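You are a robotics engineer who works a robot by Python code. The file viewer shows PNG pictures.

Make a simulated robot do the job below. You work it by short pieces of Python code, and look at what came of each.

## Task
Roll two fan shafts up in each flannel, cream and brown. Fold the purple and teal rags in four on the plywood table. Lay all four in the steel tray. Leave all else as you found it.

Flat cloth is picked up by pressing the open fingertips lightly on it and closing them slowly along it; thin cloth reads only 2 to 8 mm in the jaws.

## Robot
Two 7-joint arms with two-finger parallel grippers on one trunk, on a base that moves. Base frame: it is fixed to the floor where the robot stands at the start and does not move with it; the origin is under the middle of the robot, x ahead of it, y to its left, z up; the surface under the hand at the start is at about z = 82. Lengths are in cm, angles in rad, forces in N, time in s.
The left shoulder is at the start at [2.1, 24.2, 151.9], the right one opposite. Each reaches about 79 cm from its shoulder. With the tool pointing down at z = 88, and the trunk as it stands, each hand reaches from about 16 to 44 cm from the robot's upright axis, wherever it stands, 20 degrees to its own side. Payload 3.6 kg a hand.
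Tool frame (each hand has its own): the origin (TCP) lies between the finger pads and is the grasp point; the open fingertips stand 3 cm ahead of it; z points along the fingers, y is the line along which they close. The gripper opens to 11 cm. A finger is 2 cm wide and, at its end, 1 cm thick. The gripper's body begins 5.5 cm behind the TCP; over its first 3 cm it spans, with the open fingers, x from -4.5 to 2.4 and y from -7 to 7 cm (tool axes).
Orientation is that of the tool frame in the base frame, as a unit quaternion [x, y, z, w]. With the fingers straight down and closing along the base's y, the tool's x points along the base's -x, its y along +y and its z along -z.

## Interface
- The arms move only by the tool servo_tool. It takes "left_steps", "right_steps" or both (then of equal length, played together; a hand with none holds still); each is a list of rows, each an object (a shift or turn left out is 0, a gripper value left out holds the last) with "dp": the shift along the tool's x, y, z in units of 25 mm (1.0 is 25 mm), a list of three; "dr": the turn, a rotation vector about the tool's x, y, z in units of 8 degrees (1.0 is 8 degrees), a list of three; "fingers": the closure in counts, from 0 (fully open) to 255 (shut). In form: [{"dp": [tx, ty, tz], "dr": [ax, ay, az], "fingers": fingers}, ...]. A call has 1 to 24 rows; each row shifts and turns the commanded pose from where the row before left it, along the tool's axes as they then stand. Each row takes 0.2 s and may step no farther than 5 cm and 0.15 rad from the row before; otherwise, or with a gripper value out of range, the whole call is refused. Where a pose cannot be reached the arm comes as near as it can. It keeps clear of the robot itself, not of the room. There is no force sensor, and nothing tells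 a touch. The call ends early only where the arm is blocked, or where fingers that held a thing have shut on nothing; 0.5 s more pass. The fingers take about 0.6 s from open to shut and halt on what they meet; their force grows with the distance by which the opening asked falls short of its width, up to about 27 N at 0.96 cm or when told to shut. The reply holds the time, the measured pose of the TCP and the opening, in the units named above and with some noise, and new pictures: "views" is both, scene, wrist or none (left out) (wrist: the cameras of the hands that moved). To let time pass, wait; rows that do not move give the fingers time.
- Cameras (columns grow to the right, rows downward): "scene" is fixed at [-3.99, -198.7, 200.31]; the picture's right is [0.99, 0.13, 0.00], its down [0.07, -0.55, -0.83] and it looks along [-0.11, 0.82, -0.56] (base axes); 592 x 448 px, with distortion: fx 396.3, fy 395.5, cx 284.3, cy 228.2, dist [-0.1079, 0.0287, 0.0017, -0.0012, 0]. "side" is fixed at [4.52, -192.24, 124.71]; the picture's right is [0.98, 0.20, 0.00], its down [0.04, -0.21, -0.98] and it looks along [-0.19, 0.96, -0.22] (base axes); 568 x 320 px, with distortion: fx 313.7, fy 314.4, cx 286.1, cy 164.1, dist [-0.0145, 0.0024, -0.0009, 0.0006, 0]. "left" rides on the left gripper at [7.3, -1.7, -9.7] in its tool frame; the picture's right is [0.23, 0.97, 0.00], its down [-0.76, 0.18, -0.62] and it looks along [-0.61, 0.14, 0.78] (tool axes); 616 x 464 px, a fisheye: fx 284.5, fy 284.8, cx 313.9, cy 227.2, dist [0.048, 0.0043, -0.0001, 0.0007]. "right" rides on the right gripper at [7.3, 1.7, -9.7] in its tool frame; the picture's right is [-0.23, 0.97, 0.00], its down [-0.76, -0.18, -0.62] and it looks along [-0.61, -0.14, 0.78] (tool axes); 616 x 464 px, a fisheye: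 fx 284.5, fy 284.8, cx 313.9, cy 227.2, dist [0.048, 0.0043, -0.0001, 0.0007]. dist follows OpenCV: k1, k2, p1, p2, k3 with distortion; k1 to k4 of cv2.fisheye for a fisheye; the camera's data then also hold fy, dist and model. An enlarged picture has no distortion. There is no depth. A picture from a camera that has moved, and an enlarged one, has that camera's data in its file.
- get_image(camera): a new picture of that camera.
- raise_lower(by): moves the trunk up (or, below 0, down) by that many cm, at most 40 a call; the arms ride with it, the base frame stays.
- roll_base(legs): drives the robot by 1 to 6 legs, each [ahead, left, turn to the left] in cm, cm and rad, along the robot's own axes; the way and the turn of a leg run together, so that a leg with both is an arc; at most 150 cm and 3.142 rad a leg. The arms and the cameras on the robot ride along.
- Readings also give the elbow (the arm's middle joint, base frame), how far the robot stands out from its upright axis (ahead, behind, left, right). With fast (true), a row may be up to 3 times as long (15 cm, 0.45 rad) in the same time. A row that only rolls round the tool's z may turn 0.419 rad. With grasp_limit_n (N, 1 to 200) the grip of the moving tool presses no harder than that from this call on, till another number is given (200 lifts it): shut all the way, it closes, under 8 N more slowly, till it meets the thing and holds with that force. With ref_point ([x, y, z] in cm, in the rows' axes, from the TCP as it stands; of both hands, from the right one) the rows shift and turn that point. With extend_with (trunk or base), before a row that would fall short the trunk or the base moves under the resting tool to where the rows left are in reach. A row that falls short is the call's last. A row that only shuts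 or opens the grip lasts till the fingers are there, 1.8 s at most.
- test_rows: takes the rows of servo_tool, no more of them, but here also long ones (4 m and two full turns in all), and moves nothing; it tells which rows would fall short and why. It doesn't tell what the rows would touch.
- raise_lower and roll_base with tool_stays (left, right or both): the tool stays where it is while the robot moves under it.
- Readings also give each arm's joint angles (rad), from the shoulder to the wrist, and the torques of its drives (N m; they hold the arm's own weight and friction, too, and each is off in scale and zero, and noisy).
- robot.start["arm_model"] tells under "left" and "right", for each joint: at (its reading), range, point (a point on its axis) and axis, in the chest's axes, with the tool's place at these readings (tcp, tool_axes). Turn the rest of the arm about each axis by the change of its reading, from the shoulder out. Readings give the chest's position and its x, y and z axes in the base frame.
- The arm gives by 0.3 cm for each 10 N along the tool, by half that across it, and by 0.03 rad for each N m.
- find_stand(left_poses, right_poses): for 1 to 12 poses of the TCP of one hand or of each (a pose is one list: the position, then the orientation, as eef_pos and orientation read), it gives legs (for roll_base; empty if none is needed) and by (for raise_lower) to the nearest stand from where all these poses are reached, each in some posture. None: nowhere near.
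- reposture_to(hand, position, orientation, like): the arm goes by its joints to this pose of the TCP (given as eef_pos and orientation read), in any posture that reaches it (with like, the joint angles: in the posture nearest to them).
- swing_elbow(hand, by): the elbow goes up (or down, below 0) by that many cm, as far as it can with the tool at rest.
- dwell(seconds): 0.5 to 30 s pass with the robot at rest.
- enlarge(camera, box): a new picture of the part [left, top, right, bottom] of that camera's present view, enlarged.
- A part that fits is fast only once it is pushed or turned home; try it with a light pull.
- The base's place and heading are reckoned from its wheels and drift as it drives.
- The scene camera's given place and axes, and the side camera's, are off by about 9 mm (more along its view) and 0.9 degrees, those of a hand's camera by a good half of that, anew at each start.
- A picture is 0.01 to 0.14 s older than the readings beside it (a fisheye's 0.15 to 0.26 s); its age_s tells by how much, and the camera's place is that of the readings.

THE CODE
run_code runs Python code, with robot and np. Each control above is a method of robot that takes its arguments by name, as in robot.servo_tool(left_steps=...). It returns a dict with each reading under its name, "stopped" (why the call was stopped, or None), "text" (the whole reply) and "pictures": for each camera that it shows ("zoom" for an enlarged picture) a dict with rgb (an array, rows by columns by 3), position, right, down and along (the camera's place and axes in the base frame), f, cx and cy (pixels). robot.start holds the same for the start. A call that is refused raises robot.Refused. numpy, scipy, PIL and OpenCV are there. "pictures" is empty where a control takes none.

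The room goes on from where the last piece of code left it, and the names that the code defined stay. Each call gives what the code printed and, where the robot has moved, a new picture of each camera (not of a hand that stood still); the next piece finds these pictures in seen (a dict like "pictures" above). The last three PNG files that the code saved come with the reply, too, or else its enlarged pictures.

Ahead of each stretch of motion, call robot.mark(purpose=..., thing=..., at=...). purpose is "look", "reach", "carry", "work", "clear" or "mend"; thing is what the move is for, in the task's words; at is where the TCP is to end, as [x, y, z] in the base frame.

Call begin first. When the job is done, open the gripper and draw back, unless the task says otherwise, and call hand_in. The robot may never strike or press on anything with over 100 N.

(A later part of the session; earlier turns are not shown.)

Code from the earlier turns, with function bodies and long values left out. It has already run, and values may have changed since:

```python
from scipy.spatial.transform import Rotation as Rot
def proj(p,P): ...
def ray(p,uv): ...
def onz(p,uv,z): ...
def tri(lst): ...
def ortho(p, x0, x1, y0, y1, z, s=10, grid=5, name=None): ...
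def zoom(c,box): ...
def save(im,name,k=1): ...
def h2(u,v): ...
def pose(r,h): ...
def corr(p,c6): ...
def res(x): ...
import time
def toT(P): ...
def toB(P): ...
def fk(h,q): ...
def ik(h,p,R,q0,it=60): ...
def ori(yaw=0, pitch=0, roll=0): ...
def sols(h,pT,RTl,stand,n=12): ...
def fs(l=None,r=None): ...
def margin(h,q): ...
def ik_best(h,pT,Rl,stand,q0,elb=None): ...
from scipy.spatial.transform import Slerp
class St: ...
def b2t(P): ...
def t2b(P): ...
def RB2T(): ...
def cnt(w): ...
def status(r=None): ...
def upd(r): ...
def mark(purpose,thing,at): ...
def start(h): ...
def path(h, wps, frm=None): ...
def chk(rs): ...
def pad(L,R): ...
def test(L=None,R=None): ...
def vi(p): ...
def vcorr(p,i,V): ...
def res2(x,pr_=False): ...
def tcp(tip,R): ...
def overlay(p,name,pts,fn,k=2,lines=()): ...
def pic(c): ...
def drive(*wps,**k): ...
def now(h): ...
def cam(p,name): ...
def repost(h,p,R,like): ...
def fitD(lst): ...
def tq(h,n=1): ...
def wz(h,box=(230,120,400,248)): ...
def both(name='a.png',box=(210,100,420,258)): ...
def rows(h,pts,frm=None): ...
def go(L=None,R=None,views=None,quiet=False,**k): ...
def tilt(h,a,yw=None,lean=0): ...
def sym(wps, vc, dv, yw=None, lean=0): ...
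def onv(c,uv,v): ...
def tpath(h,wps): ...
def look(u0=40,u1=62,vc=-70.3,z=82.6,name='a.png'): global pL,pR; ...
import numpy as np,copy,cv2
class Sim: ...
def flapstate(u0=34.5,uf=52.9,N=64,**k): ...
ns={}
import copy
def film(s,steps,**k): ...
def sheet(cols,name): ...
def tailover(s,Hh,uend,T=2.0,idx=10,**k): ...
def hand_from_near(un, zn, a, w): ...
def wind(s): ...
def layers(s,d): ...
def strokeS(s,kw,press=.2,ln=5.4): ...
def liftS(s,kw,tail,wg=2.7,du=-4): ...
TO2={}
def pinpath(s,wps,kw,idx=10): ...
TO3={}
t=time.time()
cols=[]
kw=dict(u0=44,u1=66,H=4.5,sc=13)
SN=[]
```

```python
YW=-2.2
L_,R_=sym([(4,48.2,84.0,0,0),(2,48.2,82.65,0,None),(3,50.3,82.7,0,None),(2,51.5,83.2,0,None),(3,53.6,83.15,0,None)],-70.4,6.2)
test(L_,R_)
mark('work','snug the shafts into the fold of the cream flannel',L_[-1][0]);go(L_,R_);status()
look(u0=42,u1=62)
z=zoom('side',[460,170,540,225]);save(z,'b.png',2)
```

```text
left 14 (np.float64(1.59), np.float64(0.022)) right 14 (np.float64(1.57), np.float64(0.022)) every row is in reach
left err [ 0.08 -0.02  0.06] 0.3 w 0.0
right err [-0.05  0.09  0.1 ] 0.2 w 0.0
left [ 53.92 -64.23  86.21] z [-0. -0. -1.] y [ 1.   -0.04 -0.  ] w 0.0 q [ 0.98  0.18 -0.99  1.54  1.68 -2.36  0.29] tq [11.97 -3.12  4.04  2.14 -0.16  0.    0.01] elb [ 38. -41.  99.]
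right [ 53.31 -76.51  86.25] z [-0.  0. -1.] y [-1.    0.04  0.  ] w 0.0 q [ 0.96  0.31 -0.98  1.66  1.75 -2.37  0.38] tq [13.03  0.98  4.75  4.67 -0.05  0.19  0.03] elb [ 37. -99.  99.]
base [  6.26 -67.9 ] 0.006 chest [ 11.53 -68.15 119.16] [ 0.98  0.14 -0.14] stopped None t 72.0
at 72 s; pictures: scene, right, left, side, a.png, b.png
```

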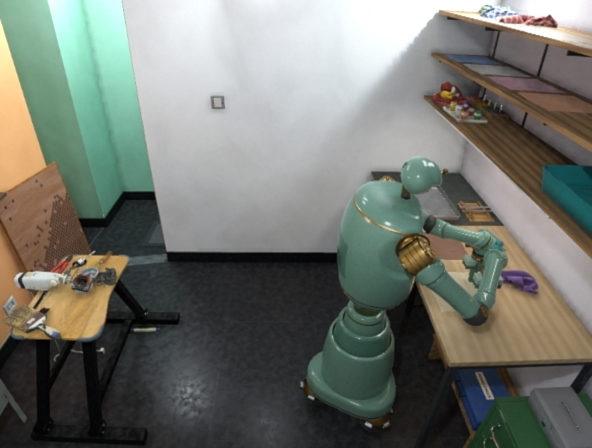

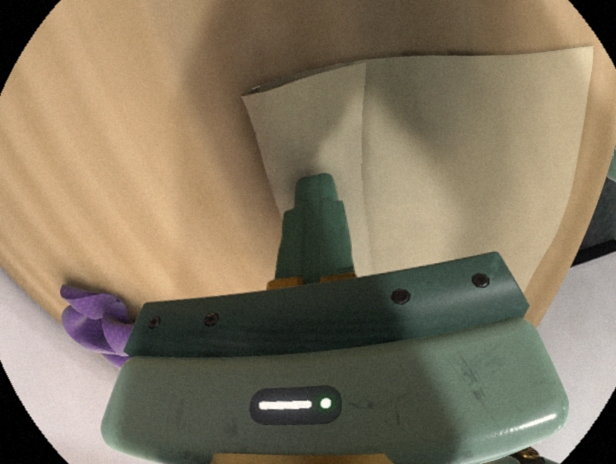

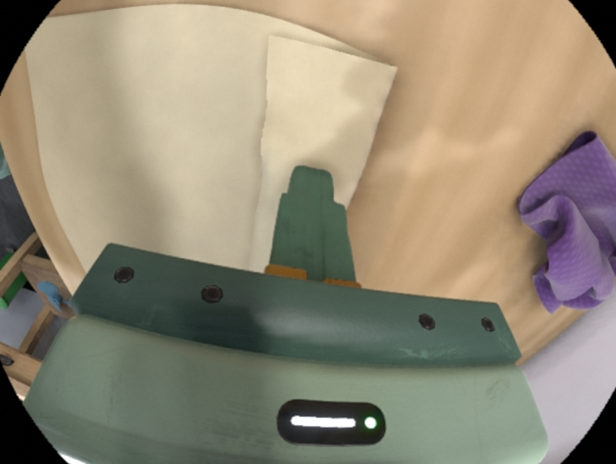

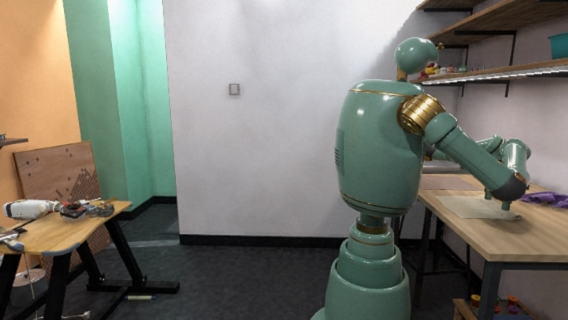

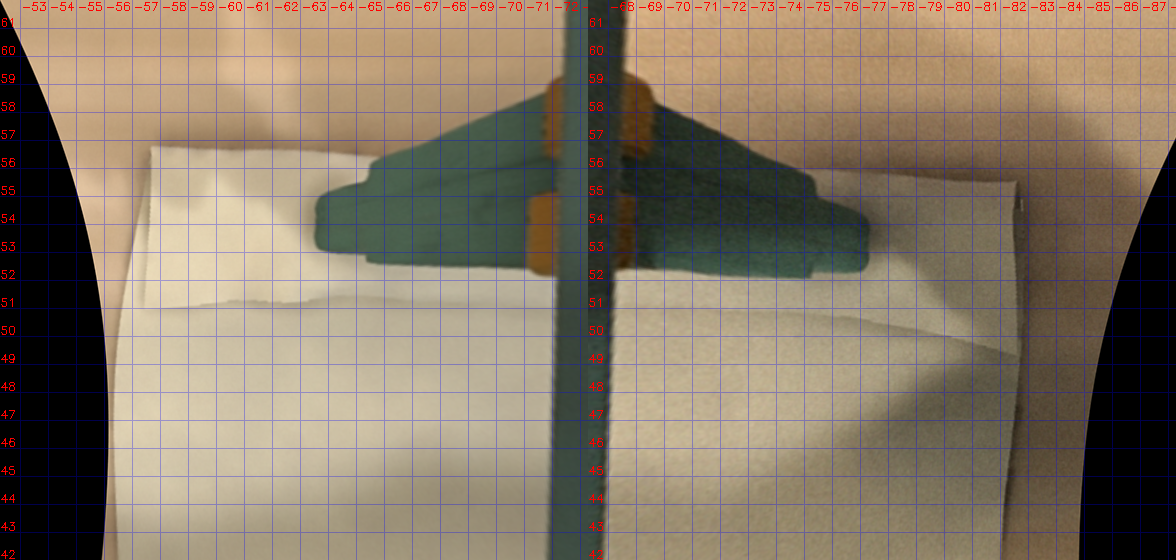

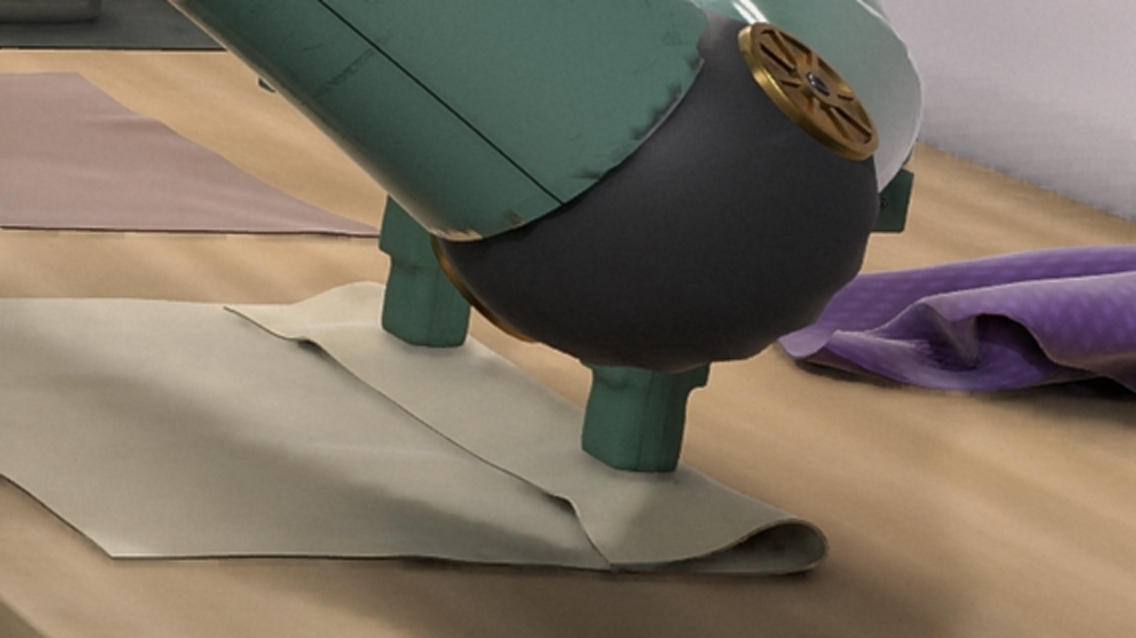

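```python
L_=tpath('left',[(1,[54.5,-64.2,83.2],None,None),(2,[54.3,-64.2,85.5],None,None),(6,[38.2,-63.0,85.5],tilt('left',0),4.6)])
R_=tpath('right',[(1,[54.05,-76.6,83.2],None,None),(2,[53.9,-76.6,85.5],None,None),(6,[37.6,-76.5,85.5],tilt('right',0),4.6)])
test(L_,R_)
L2=L_+path('left',[(3,L_[-1][0]+[-.4,0,-3.7],None,None)],frm=L_[-1][:2]);R2=R_+path('right',[(3,R_[-1][0]+[-.4,0,-3.7],None,None)],frm=R_[-1][:2]);test(L2,R2)
```

```text
left 9 (np.float64(4.39), np.float64(0.0)) right 9 (np.float64(4.45), np.float64(0.0)) every row is in reach
left 12 (np.float64(4.39), np.float64(0.0)) right 12 (np.float64(4.45), np.float64(0.0)) every row is in reach
at 72 s; pictures: scene, side
```

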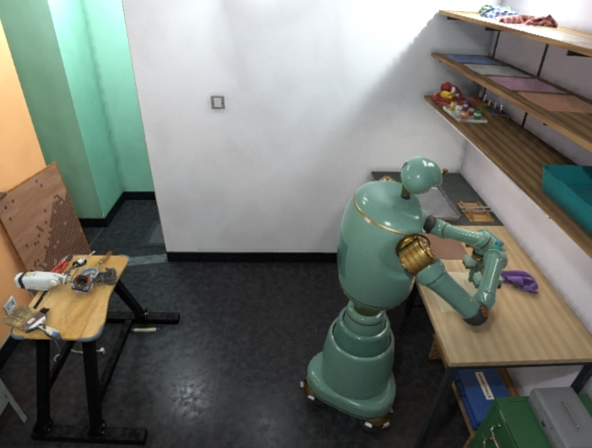

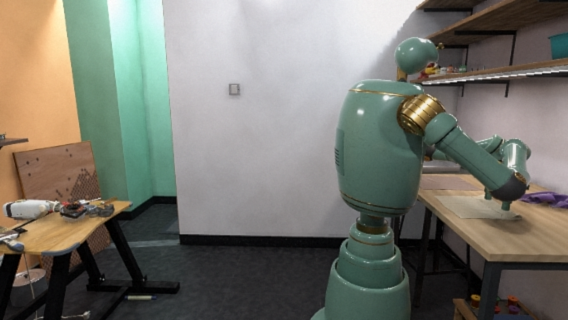

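```python
mark('reach','near edge of the cream flannel',L_[-1][0]);go(L_,R_);status()
look(u0=30,u1=60,z=82.0)
z=zoom('side',[440,170,540,225]);save(z,'b.png',2)
```

```text
left err [-0.02  0.05 -0.01] 0.6 w 4.6
right err [0.   0.08 0.05] 0.3 w 4.6
left [ 38.18 -62.95  88.49] z [ 0.01 -0.01 -1.  ] y [ 1.   -0.04  0.01] w 4.6 q [ 1.    0.39 -1.29  2.19  1.92 -2.43  0.93] tq [ 9.35 -1.48  5.39  1.93 -0.03 -0.03  0.02] elb [ 36. -35. 100.]
right [ 37.6  -76.42  88.55] z [ 0.  0. -1.] y [-1.    0.04 -0.  ] w 4.6 q [ 0.98  0.48 -1.27  2.27  1.94 -2.44  1.  ] tq [10.6   0.92  4.76  3.53  0.06  0.17 -0.03] elb [  36. -104.  100.]
base [  6.26 -67.9 ] 0.006 chest [ 11.57 -68.15 119.1 ] [ 0.98  0.14 -0.14] stopped None t 74.2
at 74 s; pictures: scene, right, left, side, a.png, b.png
```

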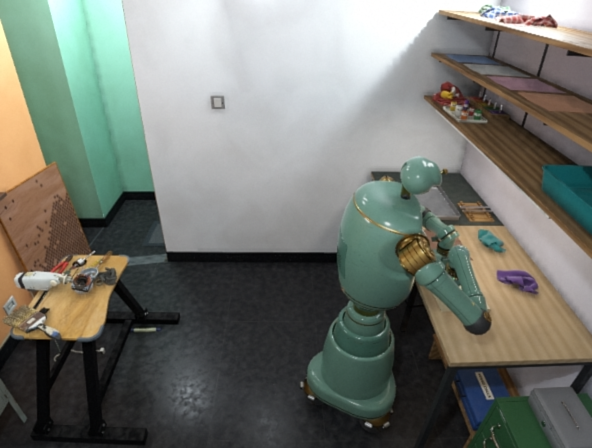

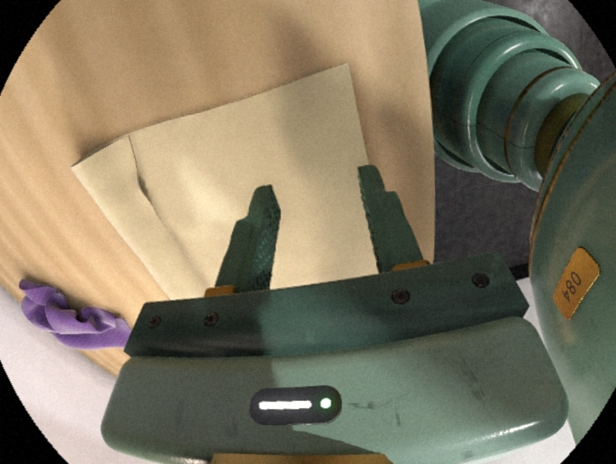

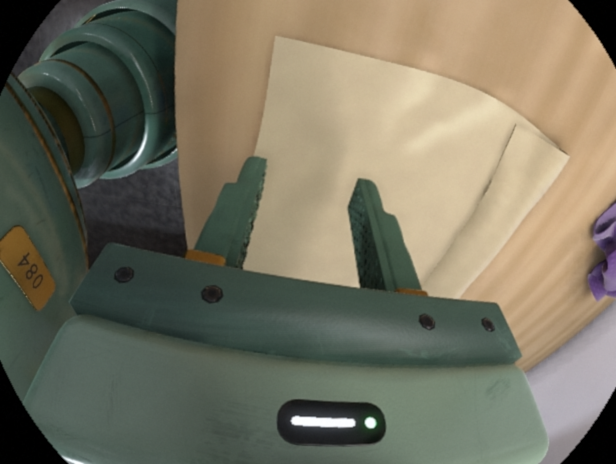

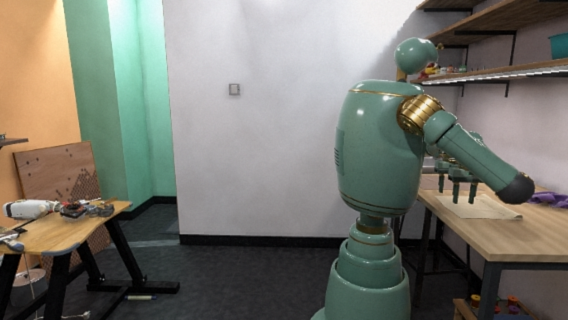

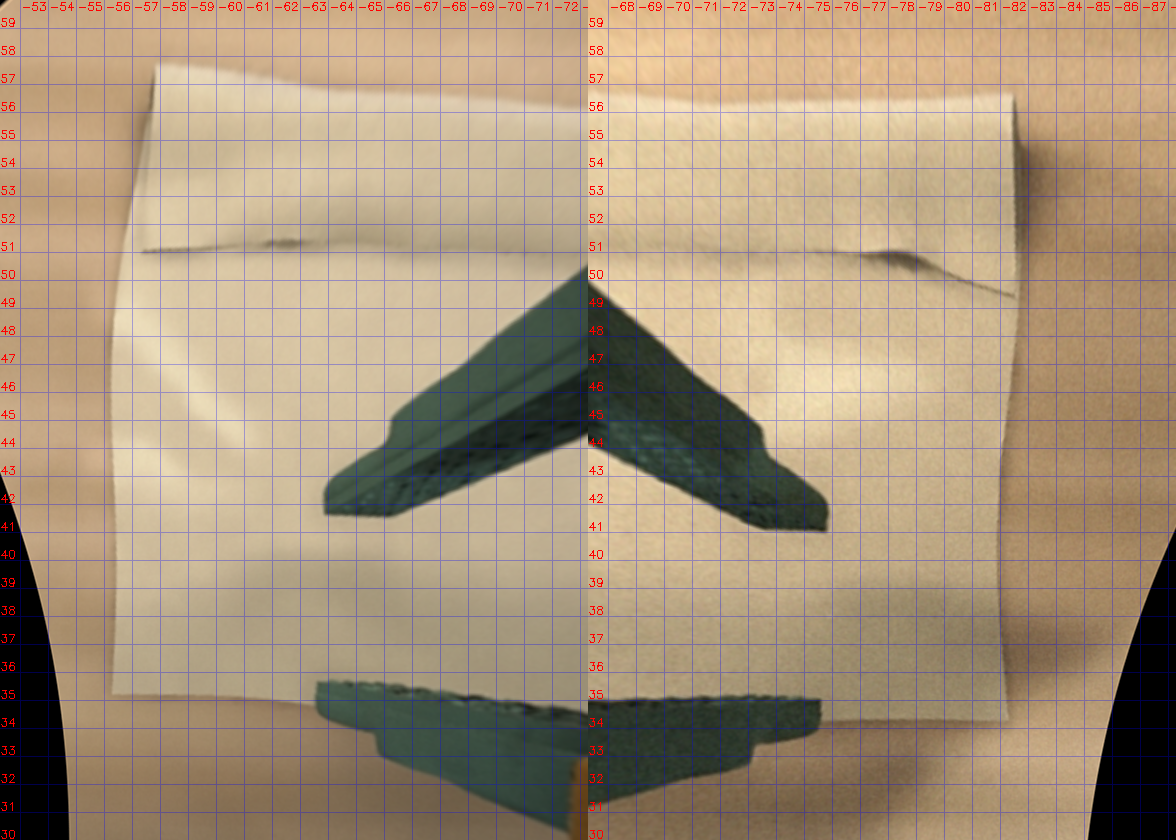

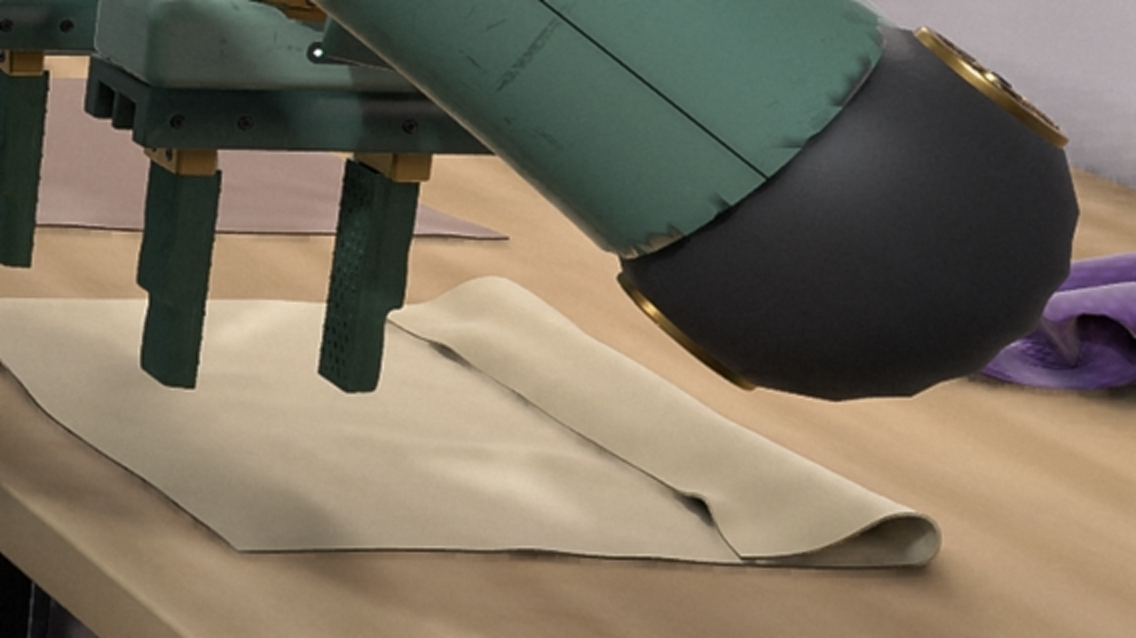

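```python
L_=tpath('left',[(2,[37.9,-63.0,82.6],None,None),(2,[37.9,-63.0,81.8],None,None)])
R_=tpath('right',[(2,[37.3,-76.5,82.6],None,None),(2,[37.3,-76.5,81.8],None,None)])
mark('reach','near edge of the cream flannel',L_[-1][0]);go(L_,R_);status()
both();
```

```text
left err [0.06 0.01 0.17] 0.3 w 4.62
right err [-0.02  0.08  0.11] 0.1 w 4.59
left [ 37.96 -62.99  84.97] z [ 0. -0. -1.] y [ 1.   -0.04  0.  ] w 4.62 q [ 0.86  0.39 -1.26  2.14  1.77 -2.42  0.81] tq [ 8.51 -1.27  3.54  1.56 -0.43 -0.14  0.04] elb [ 34. -35.  97.]
right [ 37.28 -76.42  84.91] z [-0.  0. -1.] y [-1.    0.04  0.  ] w 4.59 q [ 0.84  0.48 -1.25  2.22  1.77 -2.4   0.87] tq [9.47 1.67 4.18 4.31 0.03 0.09 0.06] elb [  33. -104.   97.]
base [  6.25 -67.89] 0.006 chest [ 11.51 -68.16 119.12] [ 0.98  0.14 -0.14] stopped None t 75.4
at 75 s; pictures: scene, right, left, side, a.png
```

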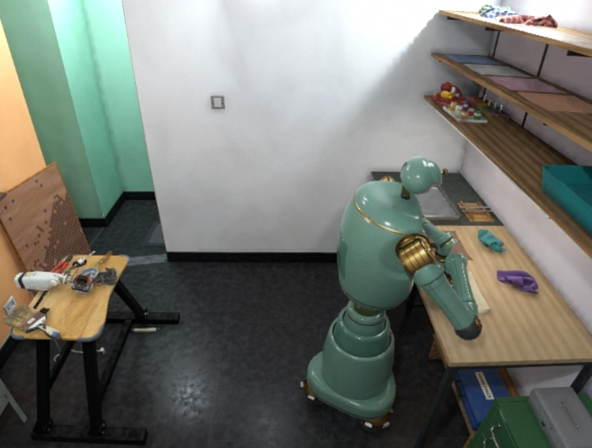

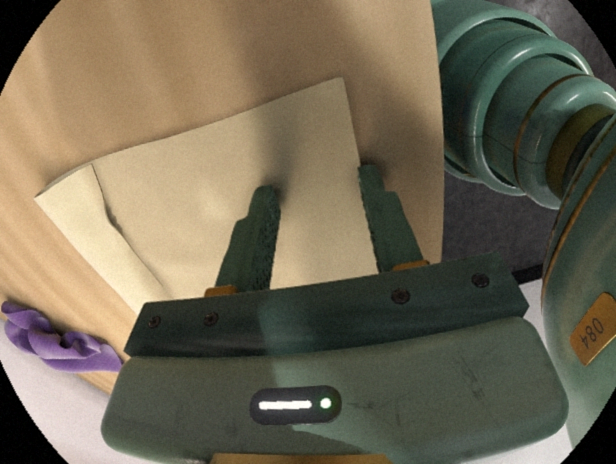

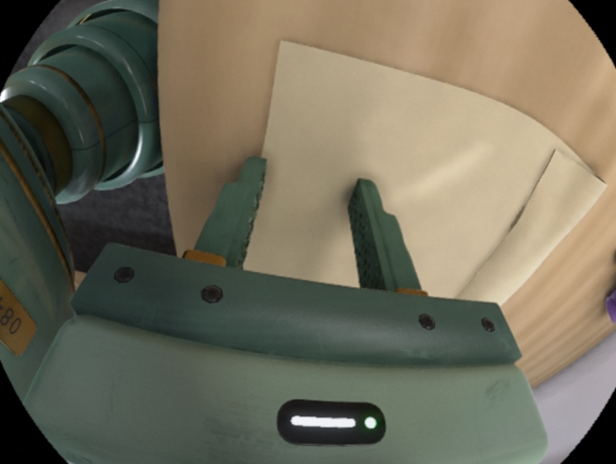

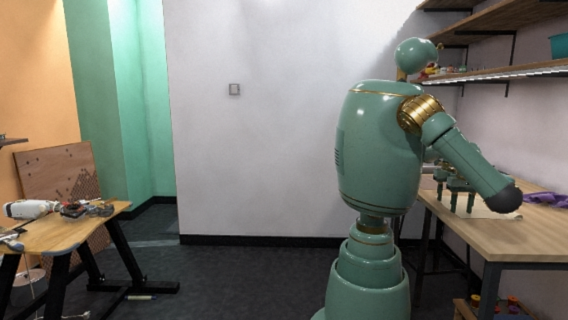

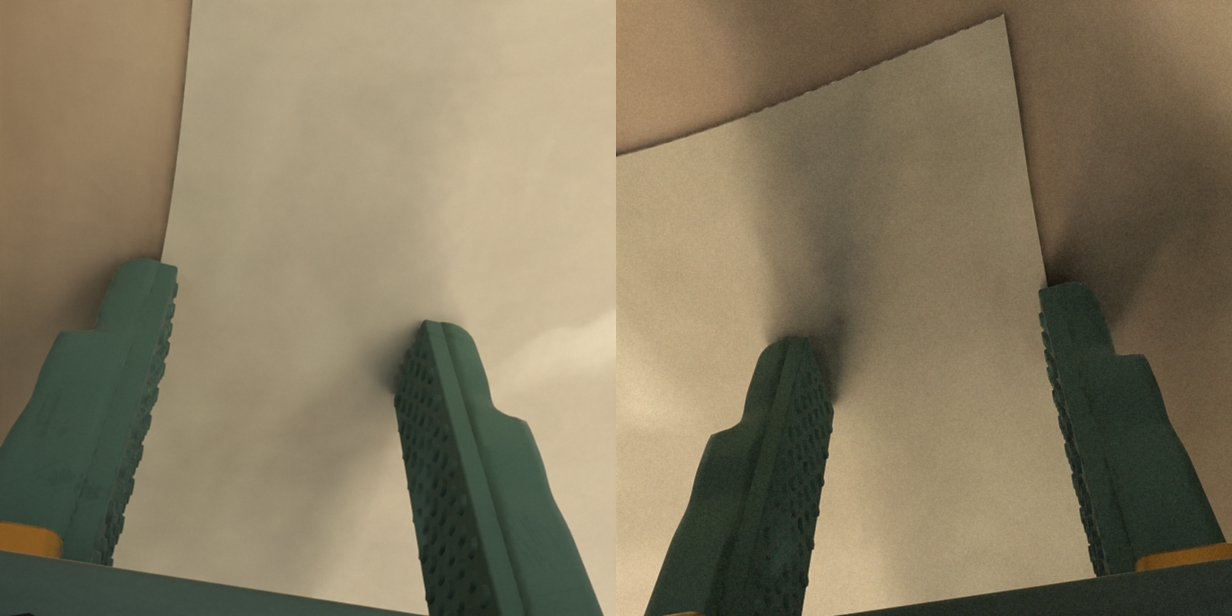

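```python
L_=tpath('left',[(6,[39.9,-63.07,81.72],None,0),(1,[39.9,-63.07,81.75],None,None)])
R_=tpath('right',[(6,[39.3,-76.57,81.68],None,0),(1,[39.3,-76.57,81.72],None,None)])
mark('work','pinch the near edge of the cream flannel',L_[-1][0]);go(L_,R_);status()
both();
```

```text
left err [-0.01 -0.08  0.21] 0.3 w 0.85
right err [-0.07  0.09  0.22] 0.4 w 0.2
left [ 39.89 -63.15  84.96] z [-0. -0. -1.] y [ 1.   -0.04 -0.  ] w 0.85 q [ 0.87  0.37 -1.23  2.07  1.77 -2.4   0.74] tq [ 7.74  0.74  3.67  0.78 -0.84 -0.42  0.03] elb [ 34. -35.  97.]
right [ 39.23 -76.48  84.94] z [ 0.    0.01 -1.  ] y [-1.    0.04 -0.  ] w 0.2 q [ 0.84  0.47 -1.2   2.16  1.77 -2.4   0.81] tq [ 8.62  2.05  3.57  3.59 -0.03 -0.05  0.03] elb [  33. -104.   97.]
base [  6.26 -67.9 ] 0.006 chest [ 11.46 -68.15 119.11] [ 0.98  0.14 -0.14] stopped None t 77.3
at 77 s; pictures: scene, right, left, side, a.png
```

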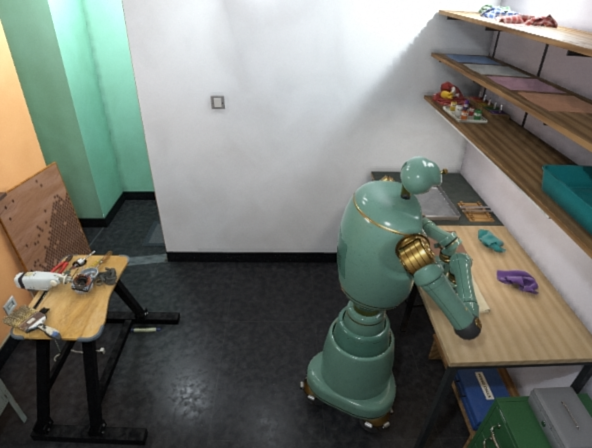

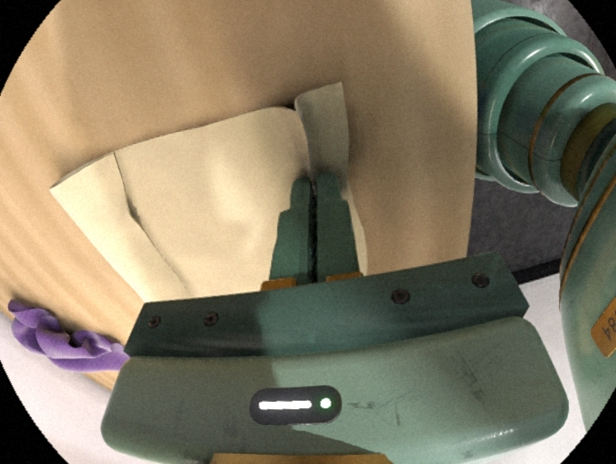

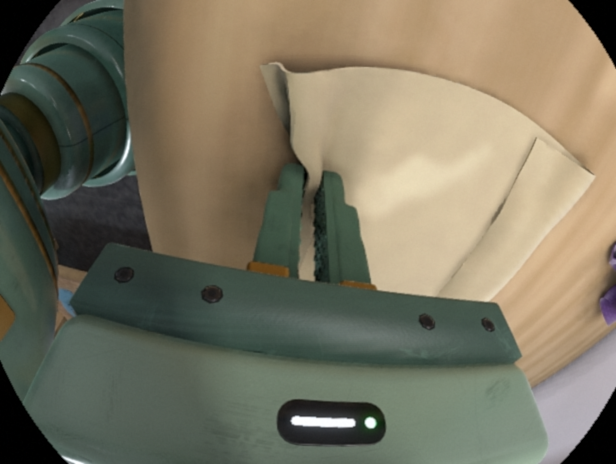

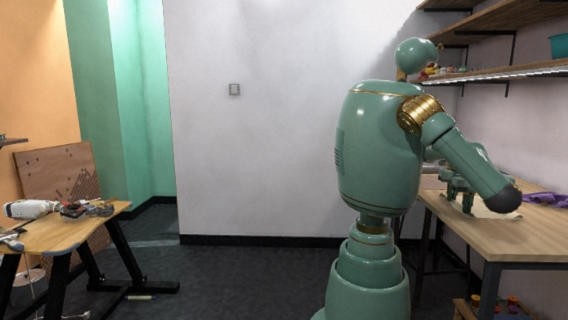

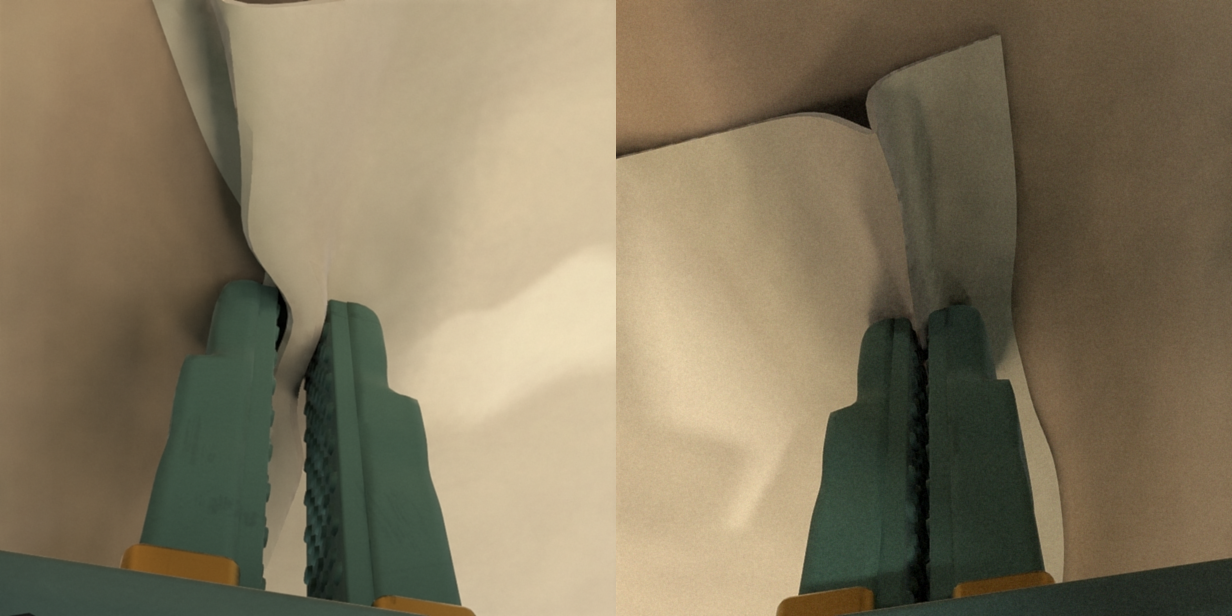

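```python
def arc(h,u1,v1,zend,H,n,a1=0):
    p0,R0=start(h);t0=p0+R0.apply([0,0,3]);out=[]
    for i in range(n):
        s=(i+1)/n;a=np.pi*s
        p=np.array([t0[0]+(u1-t0[0])*(1-np.cos(a))/2,t0[1]+(v1-t0[1])*(1-np.cos(a))/2,t0[2]+H*abs(np.sin(a))**.8+(zend-t0[2])*s])
        R=Slerp([0,1],Rot.concatenate([R0,tilt(h,a1)]))(s);out.append((tcp(p,R),R,None))
    return out
L_=arc('left',63.0,-63.95,84.8,5.5,14);R_=arc('right',62.6,-77.45,84.8,5.5,14)
test(L_,R_)
mark('work','wrap the cream flannel over the shafts',L_[-1][0]);go(L_,R_);status()
look(u0=46,u1=70,z=82.8)
z=zoom('side',[470,170,550,225]);save(z,'b.png',2)
```

```text
left 14 (np.float64(2.59), np.float64(0.0)) right 14 (np.float64(2.62), np.float64(0.0)) every row is in reach
left err [ 0.06  0.02 -0.02] 0.1 w 0.82
right err [-0.05  0.09  0.01] 0.3 w 0.2
left [ 63.06 -63.93  87.78] z [ 0.  0. -1.] y [ 1.   -0.04  0.  ] w 0.82 q [ 1.16  0.04 -0.94  1.07  1.54 -2.17 -0.08] tq [15.47 -2.89  4.15  3.16  0.   -0.06  0.06] elb [ 41. -45. 104.]
right [ 62.55 -77.36  87.81] z [ 0.  0. -1.] y [-1.    0.04 -0.  ] w 0.2 q [ 1.12  0.18 -0.91  1.23  1.62 -2.24  0.03] tq [16.37  0.89  4.45  4.78 -0.12  0.14  0.03] elb [ 40. -96. 103.]
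base [  6.26 -67.9 ] 0.006 chest [ 11.54 -68.15 119.16] [ 0.98  0.14 -0.14] stopped None t 80.7
at 81 s; pictures: scene, right, left, side, a.png, b.png
```

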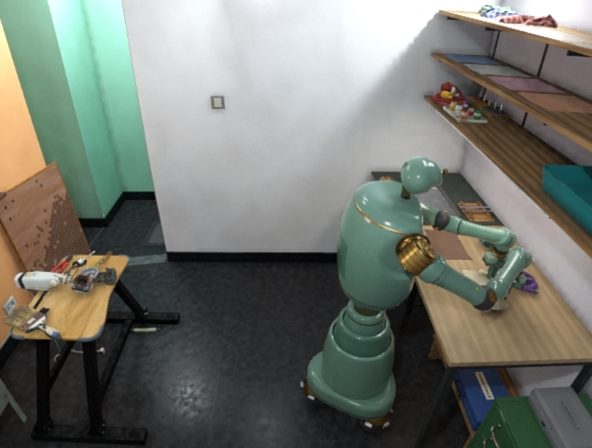

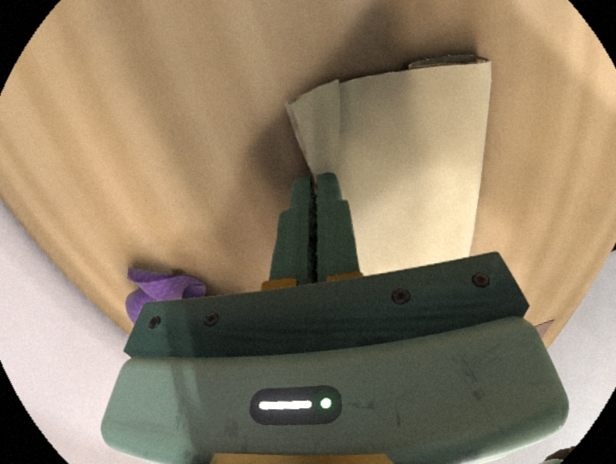

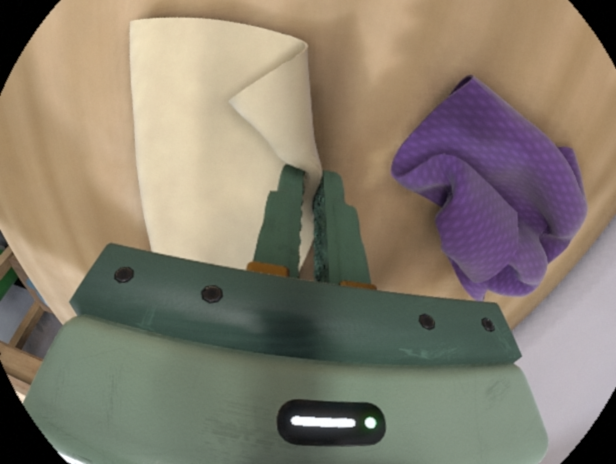

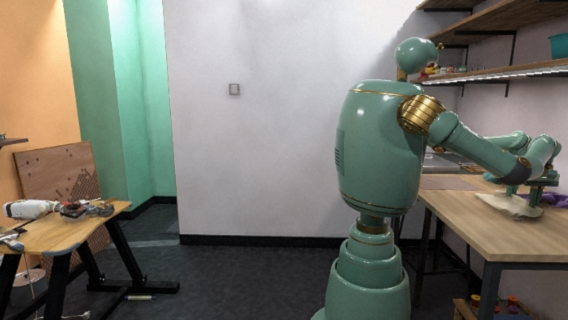

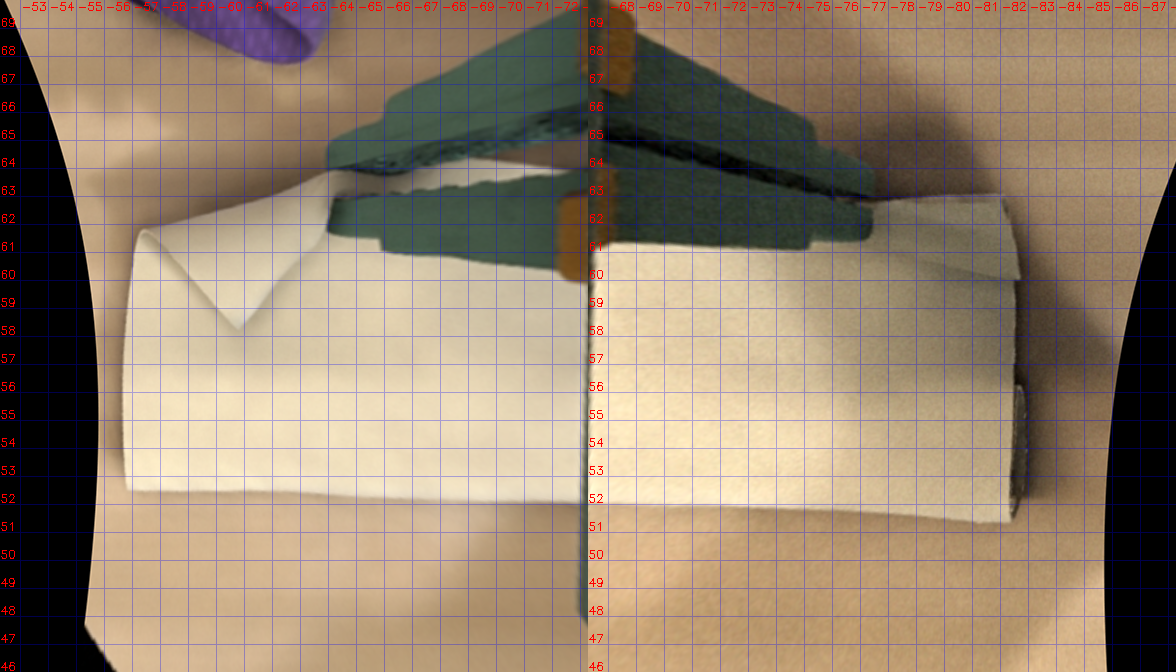

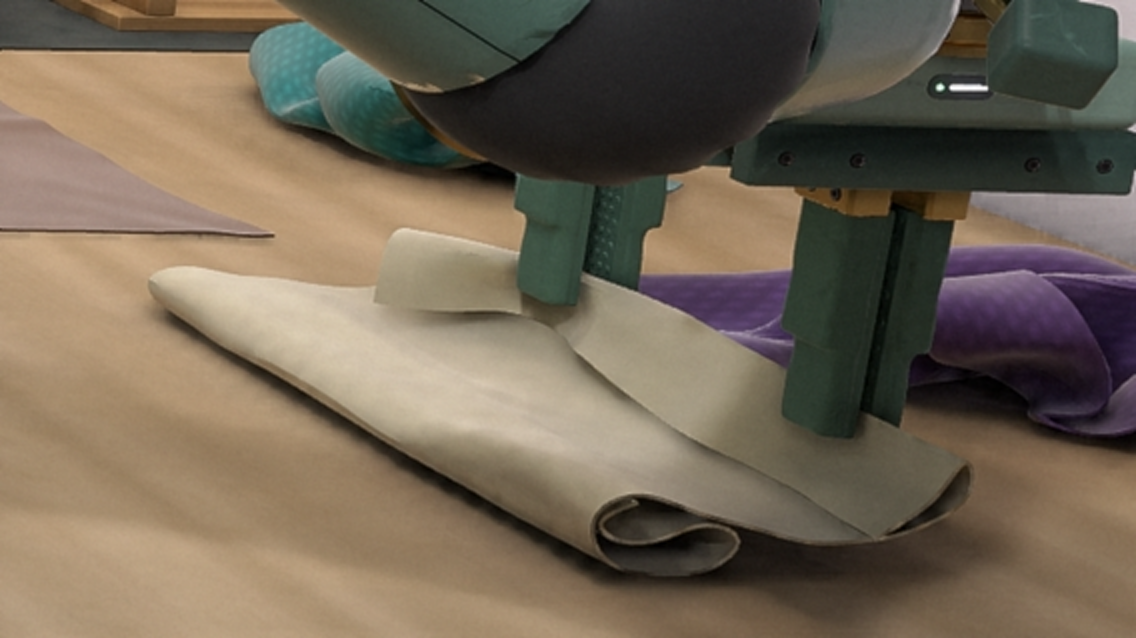

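```python
L_=tpath('left',[(2,[64.3,-64.0,84.4],tilt('left',-3),None),(2,[65.3,-64.0,85.0],tilt('left',-4),2.6),(2,[66,-64.0,87.5],tilt('left',0),None),(5,[57.5,-64.0,88.0],None,0)])
R_=tpath('right',[(2,[63.9,-77.5,84.4],tilt('right',-3),None),(2,[65.0,-77.5,85.0],tilt('right',-4),2.4),(2,[65.8,-77.5,87.5],tilt('right',0),None),(5,[57.1,-76.8,88.0],None,0)])
test(L_,R_)
mark('work','roll the cream flannel',L_[-1][0]);go(L_,R_);status()
look(u0=46,u1=72,z=82.8)
z=zoom('side',[480,180,560,225]);save(z,'b.png',2)
```

```text
left 11 (np.float64(2.91), np.float64(0.035)) right 11 (np.float64(3.01), np.float64(0.035)) every row is in reach
left err [-0.01 -0.06  0.04] 0.2 w 0.0
right err [-0.09  0.09  0.09] 0.2 w 0.0
left [ 57.49 -64.06  91.04] z [-0. -0. -1.] y [ 1.   -0.04 -0.  ] w 0.0 q [ 1.14  0.16 -1.    1.44  1.82 -2.39  0.29] tq [14.32 -2.26  5.15  2.64  0.06 -0.13  0.05] elb [ 40. -41. 103.]
right [ 57.01 -76.71  91.09] z [-0. -0. -1.] y [-1.    0.04  0.  ] w 0.0 q [ 1.13  0.29 -1.    1.55  1.89 -2.41  0.39] tq [15.42  1.05  5.6   3.84  0.    0.08 -0.01] elb [ 40. -99. 103.]
base [  6.25 -67.89] 0.006 chest [ 11.56 -68.17 119.11] [ 0.98  0.14 -0.14] stopped None t 84.0
at 84 s; pictures: scene, right, left, side, a.png, b.png
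```

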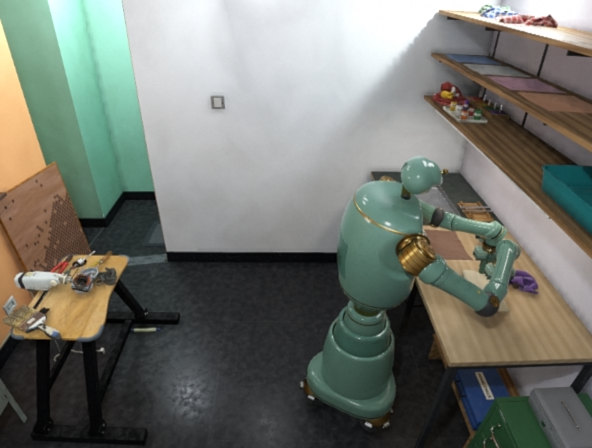

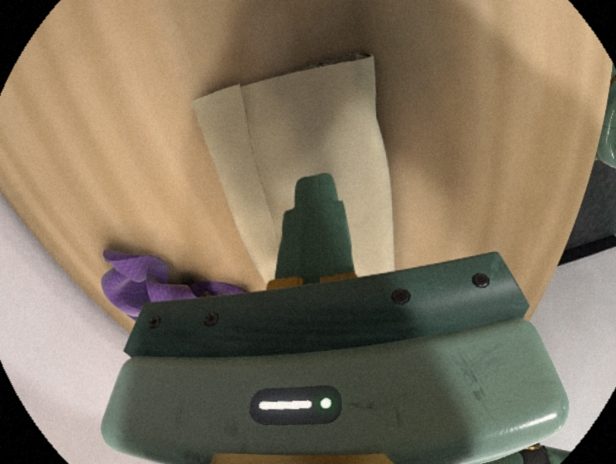

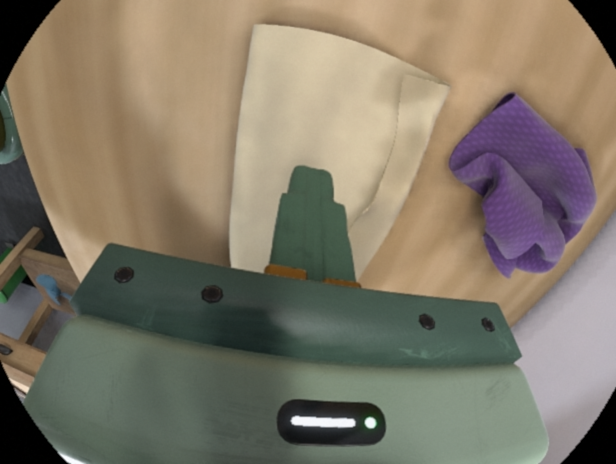

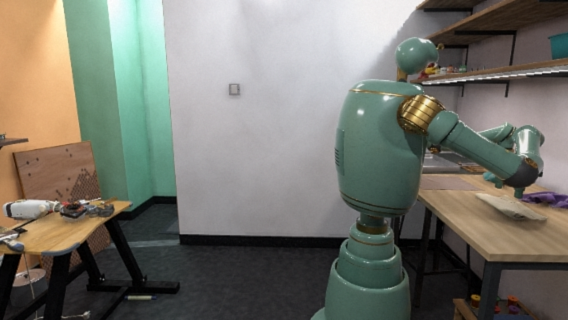

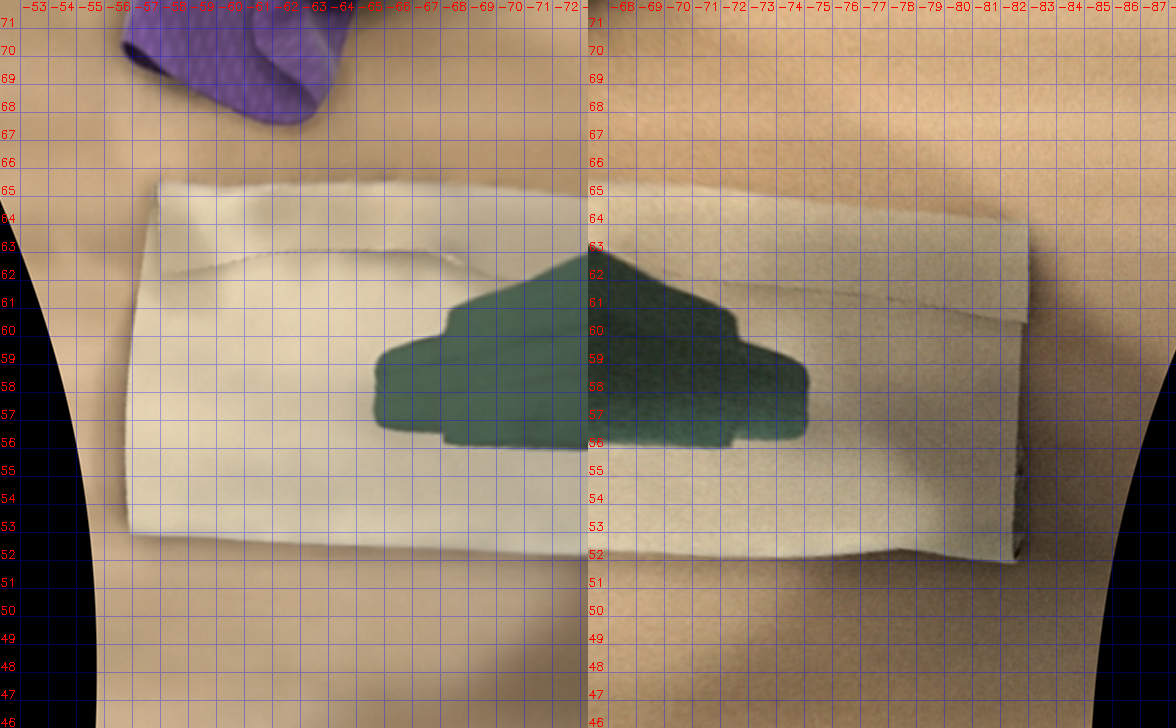

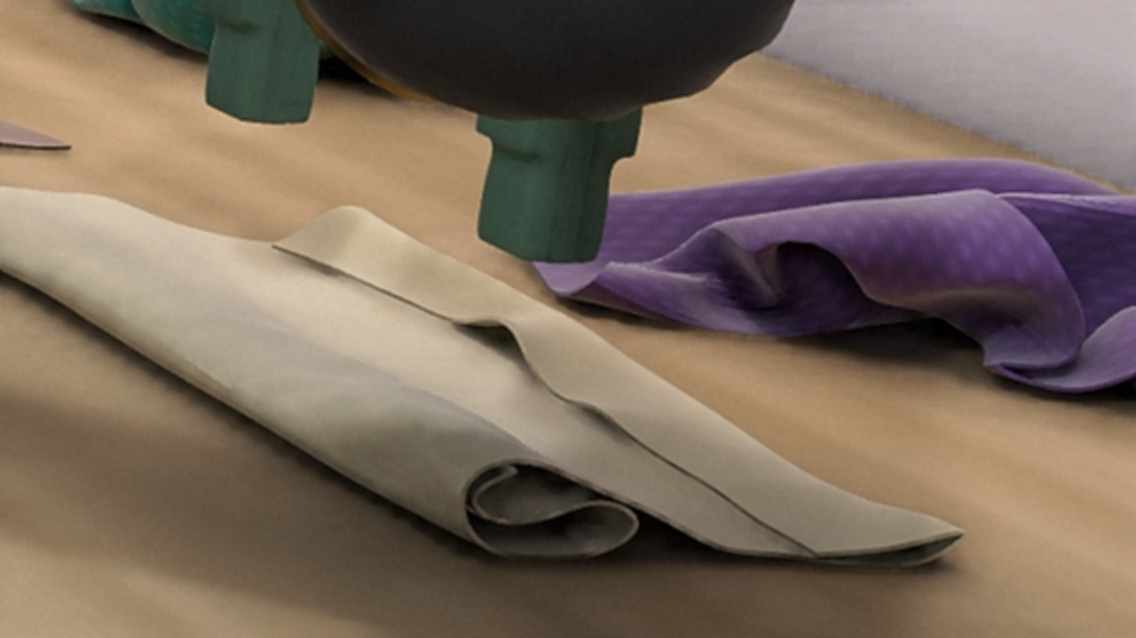

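```python
L_,R_=sym([(3,55.5,84.0,0,None),(1,55.4,83.2,0,None),(6,50.3,83.2,0,None)],-70.4,6.2)
test(L_,R_)
mark('work','roll the cream flannel',L_[-1][0]);go(L_,R_);status()
look(u0=42,u1=66,z=82.8)
z=zoom('side',[470,185,540,225]);save(z,'b.png',2)
```

```text
left 10 (np.float64(1.81), np.float64(0.0)) right 10 (np.float64(1.83), np.float64(0.0)) every row is in reach
left err [-0.03 -0.09  0.04] 0.2 w 0.0
right err [-0.05  0.03  0.11] 0.2 w 0.0
left [ 50.51 -64.29  86.24] z [ 0. -0. -1.] y [ 1.   -0.04  0.  ] w 0.0 q [ 0.98  0.24 -1.09  1.7   1.74 -2.35  0.43] tq [12.66 -3.65  5.45  2.5   0.07 -0.05  0.04] elb [ 37. -39.  99.]
right [ 50.01 -76.57  86.31] z [-0. -0. -1.] y [-1.    0.04  0.  ] w 0.0 q [ 0.96  0.37 -1.06  1.8   1.79 -2.36  0.5 ] tq [13.46  0.51  5.2   4.    0.07  0.04  0.  ] elb [  36. -101.   99.]
base [  6.26 -67.9 ] 0.006 chest [ 11.57 -68.14 119.12] [ 0.98  0.14 -0.14] stopped None t 86.6
at 87 s; pictures: scene, right, left, side, a.png, b.png
```

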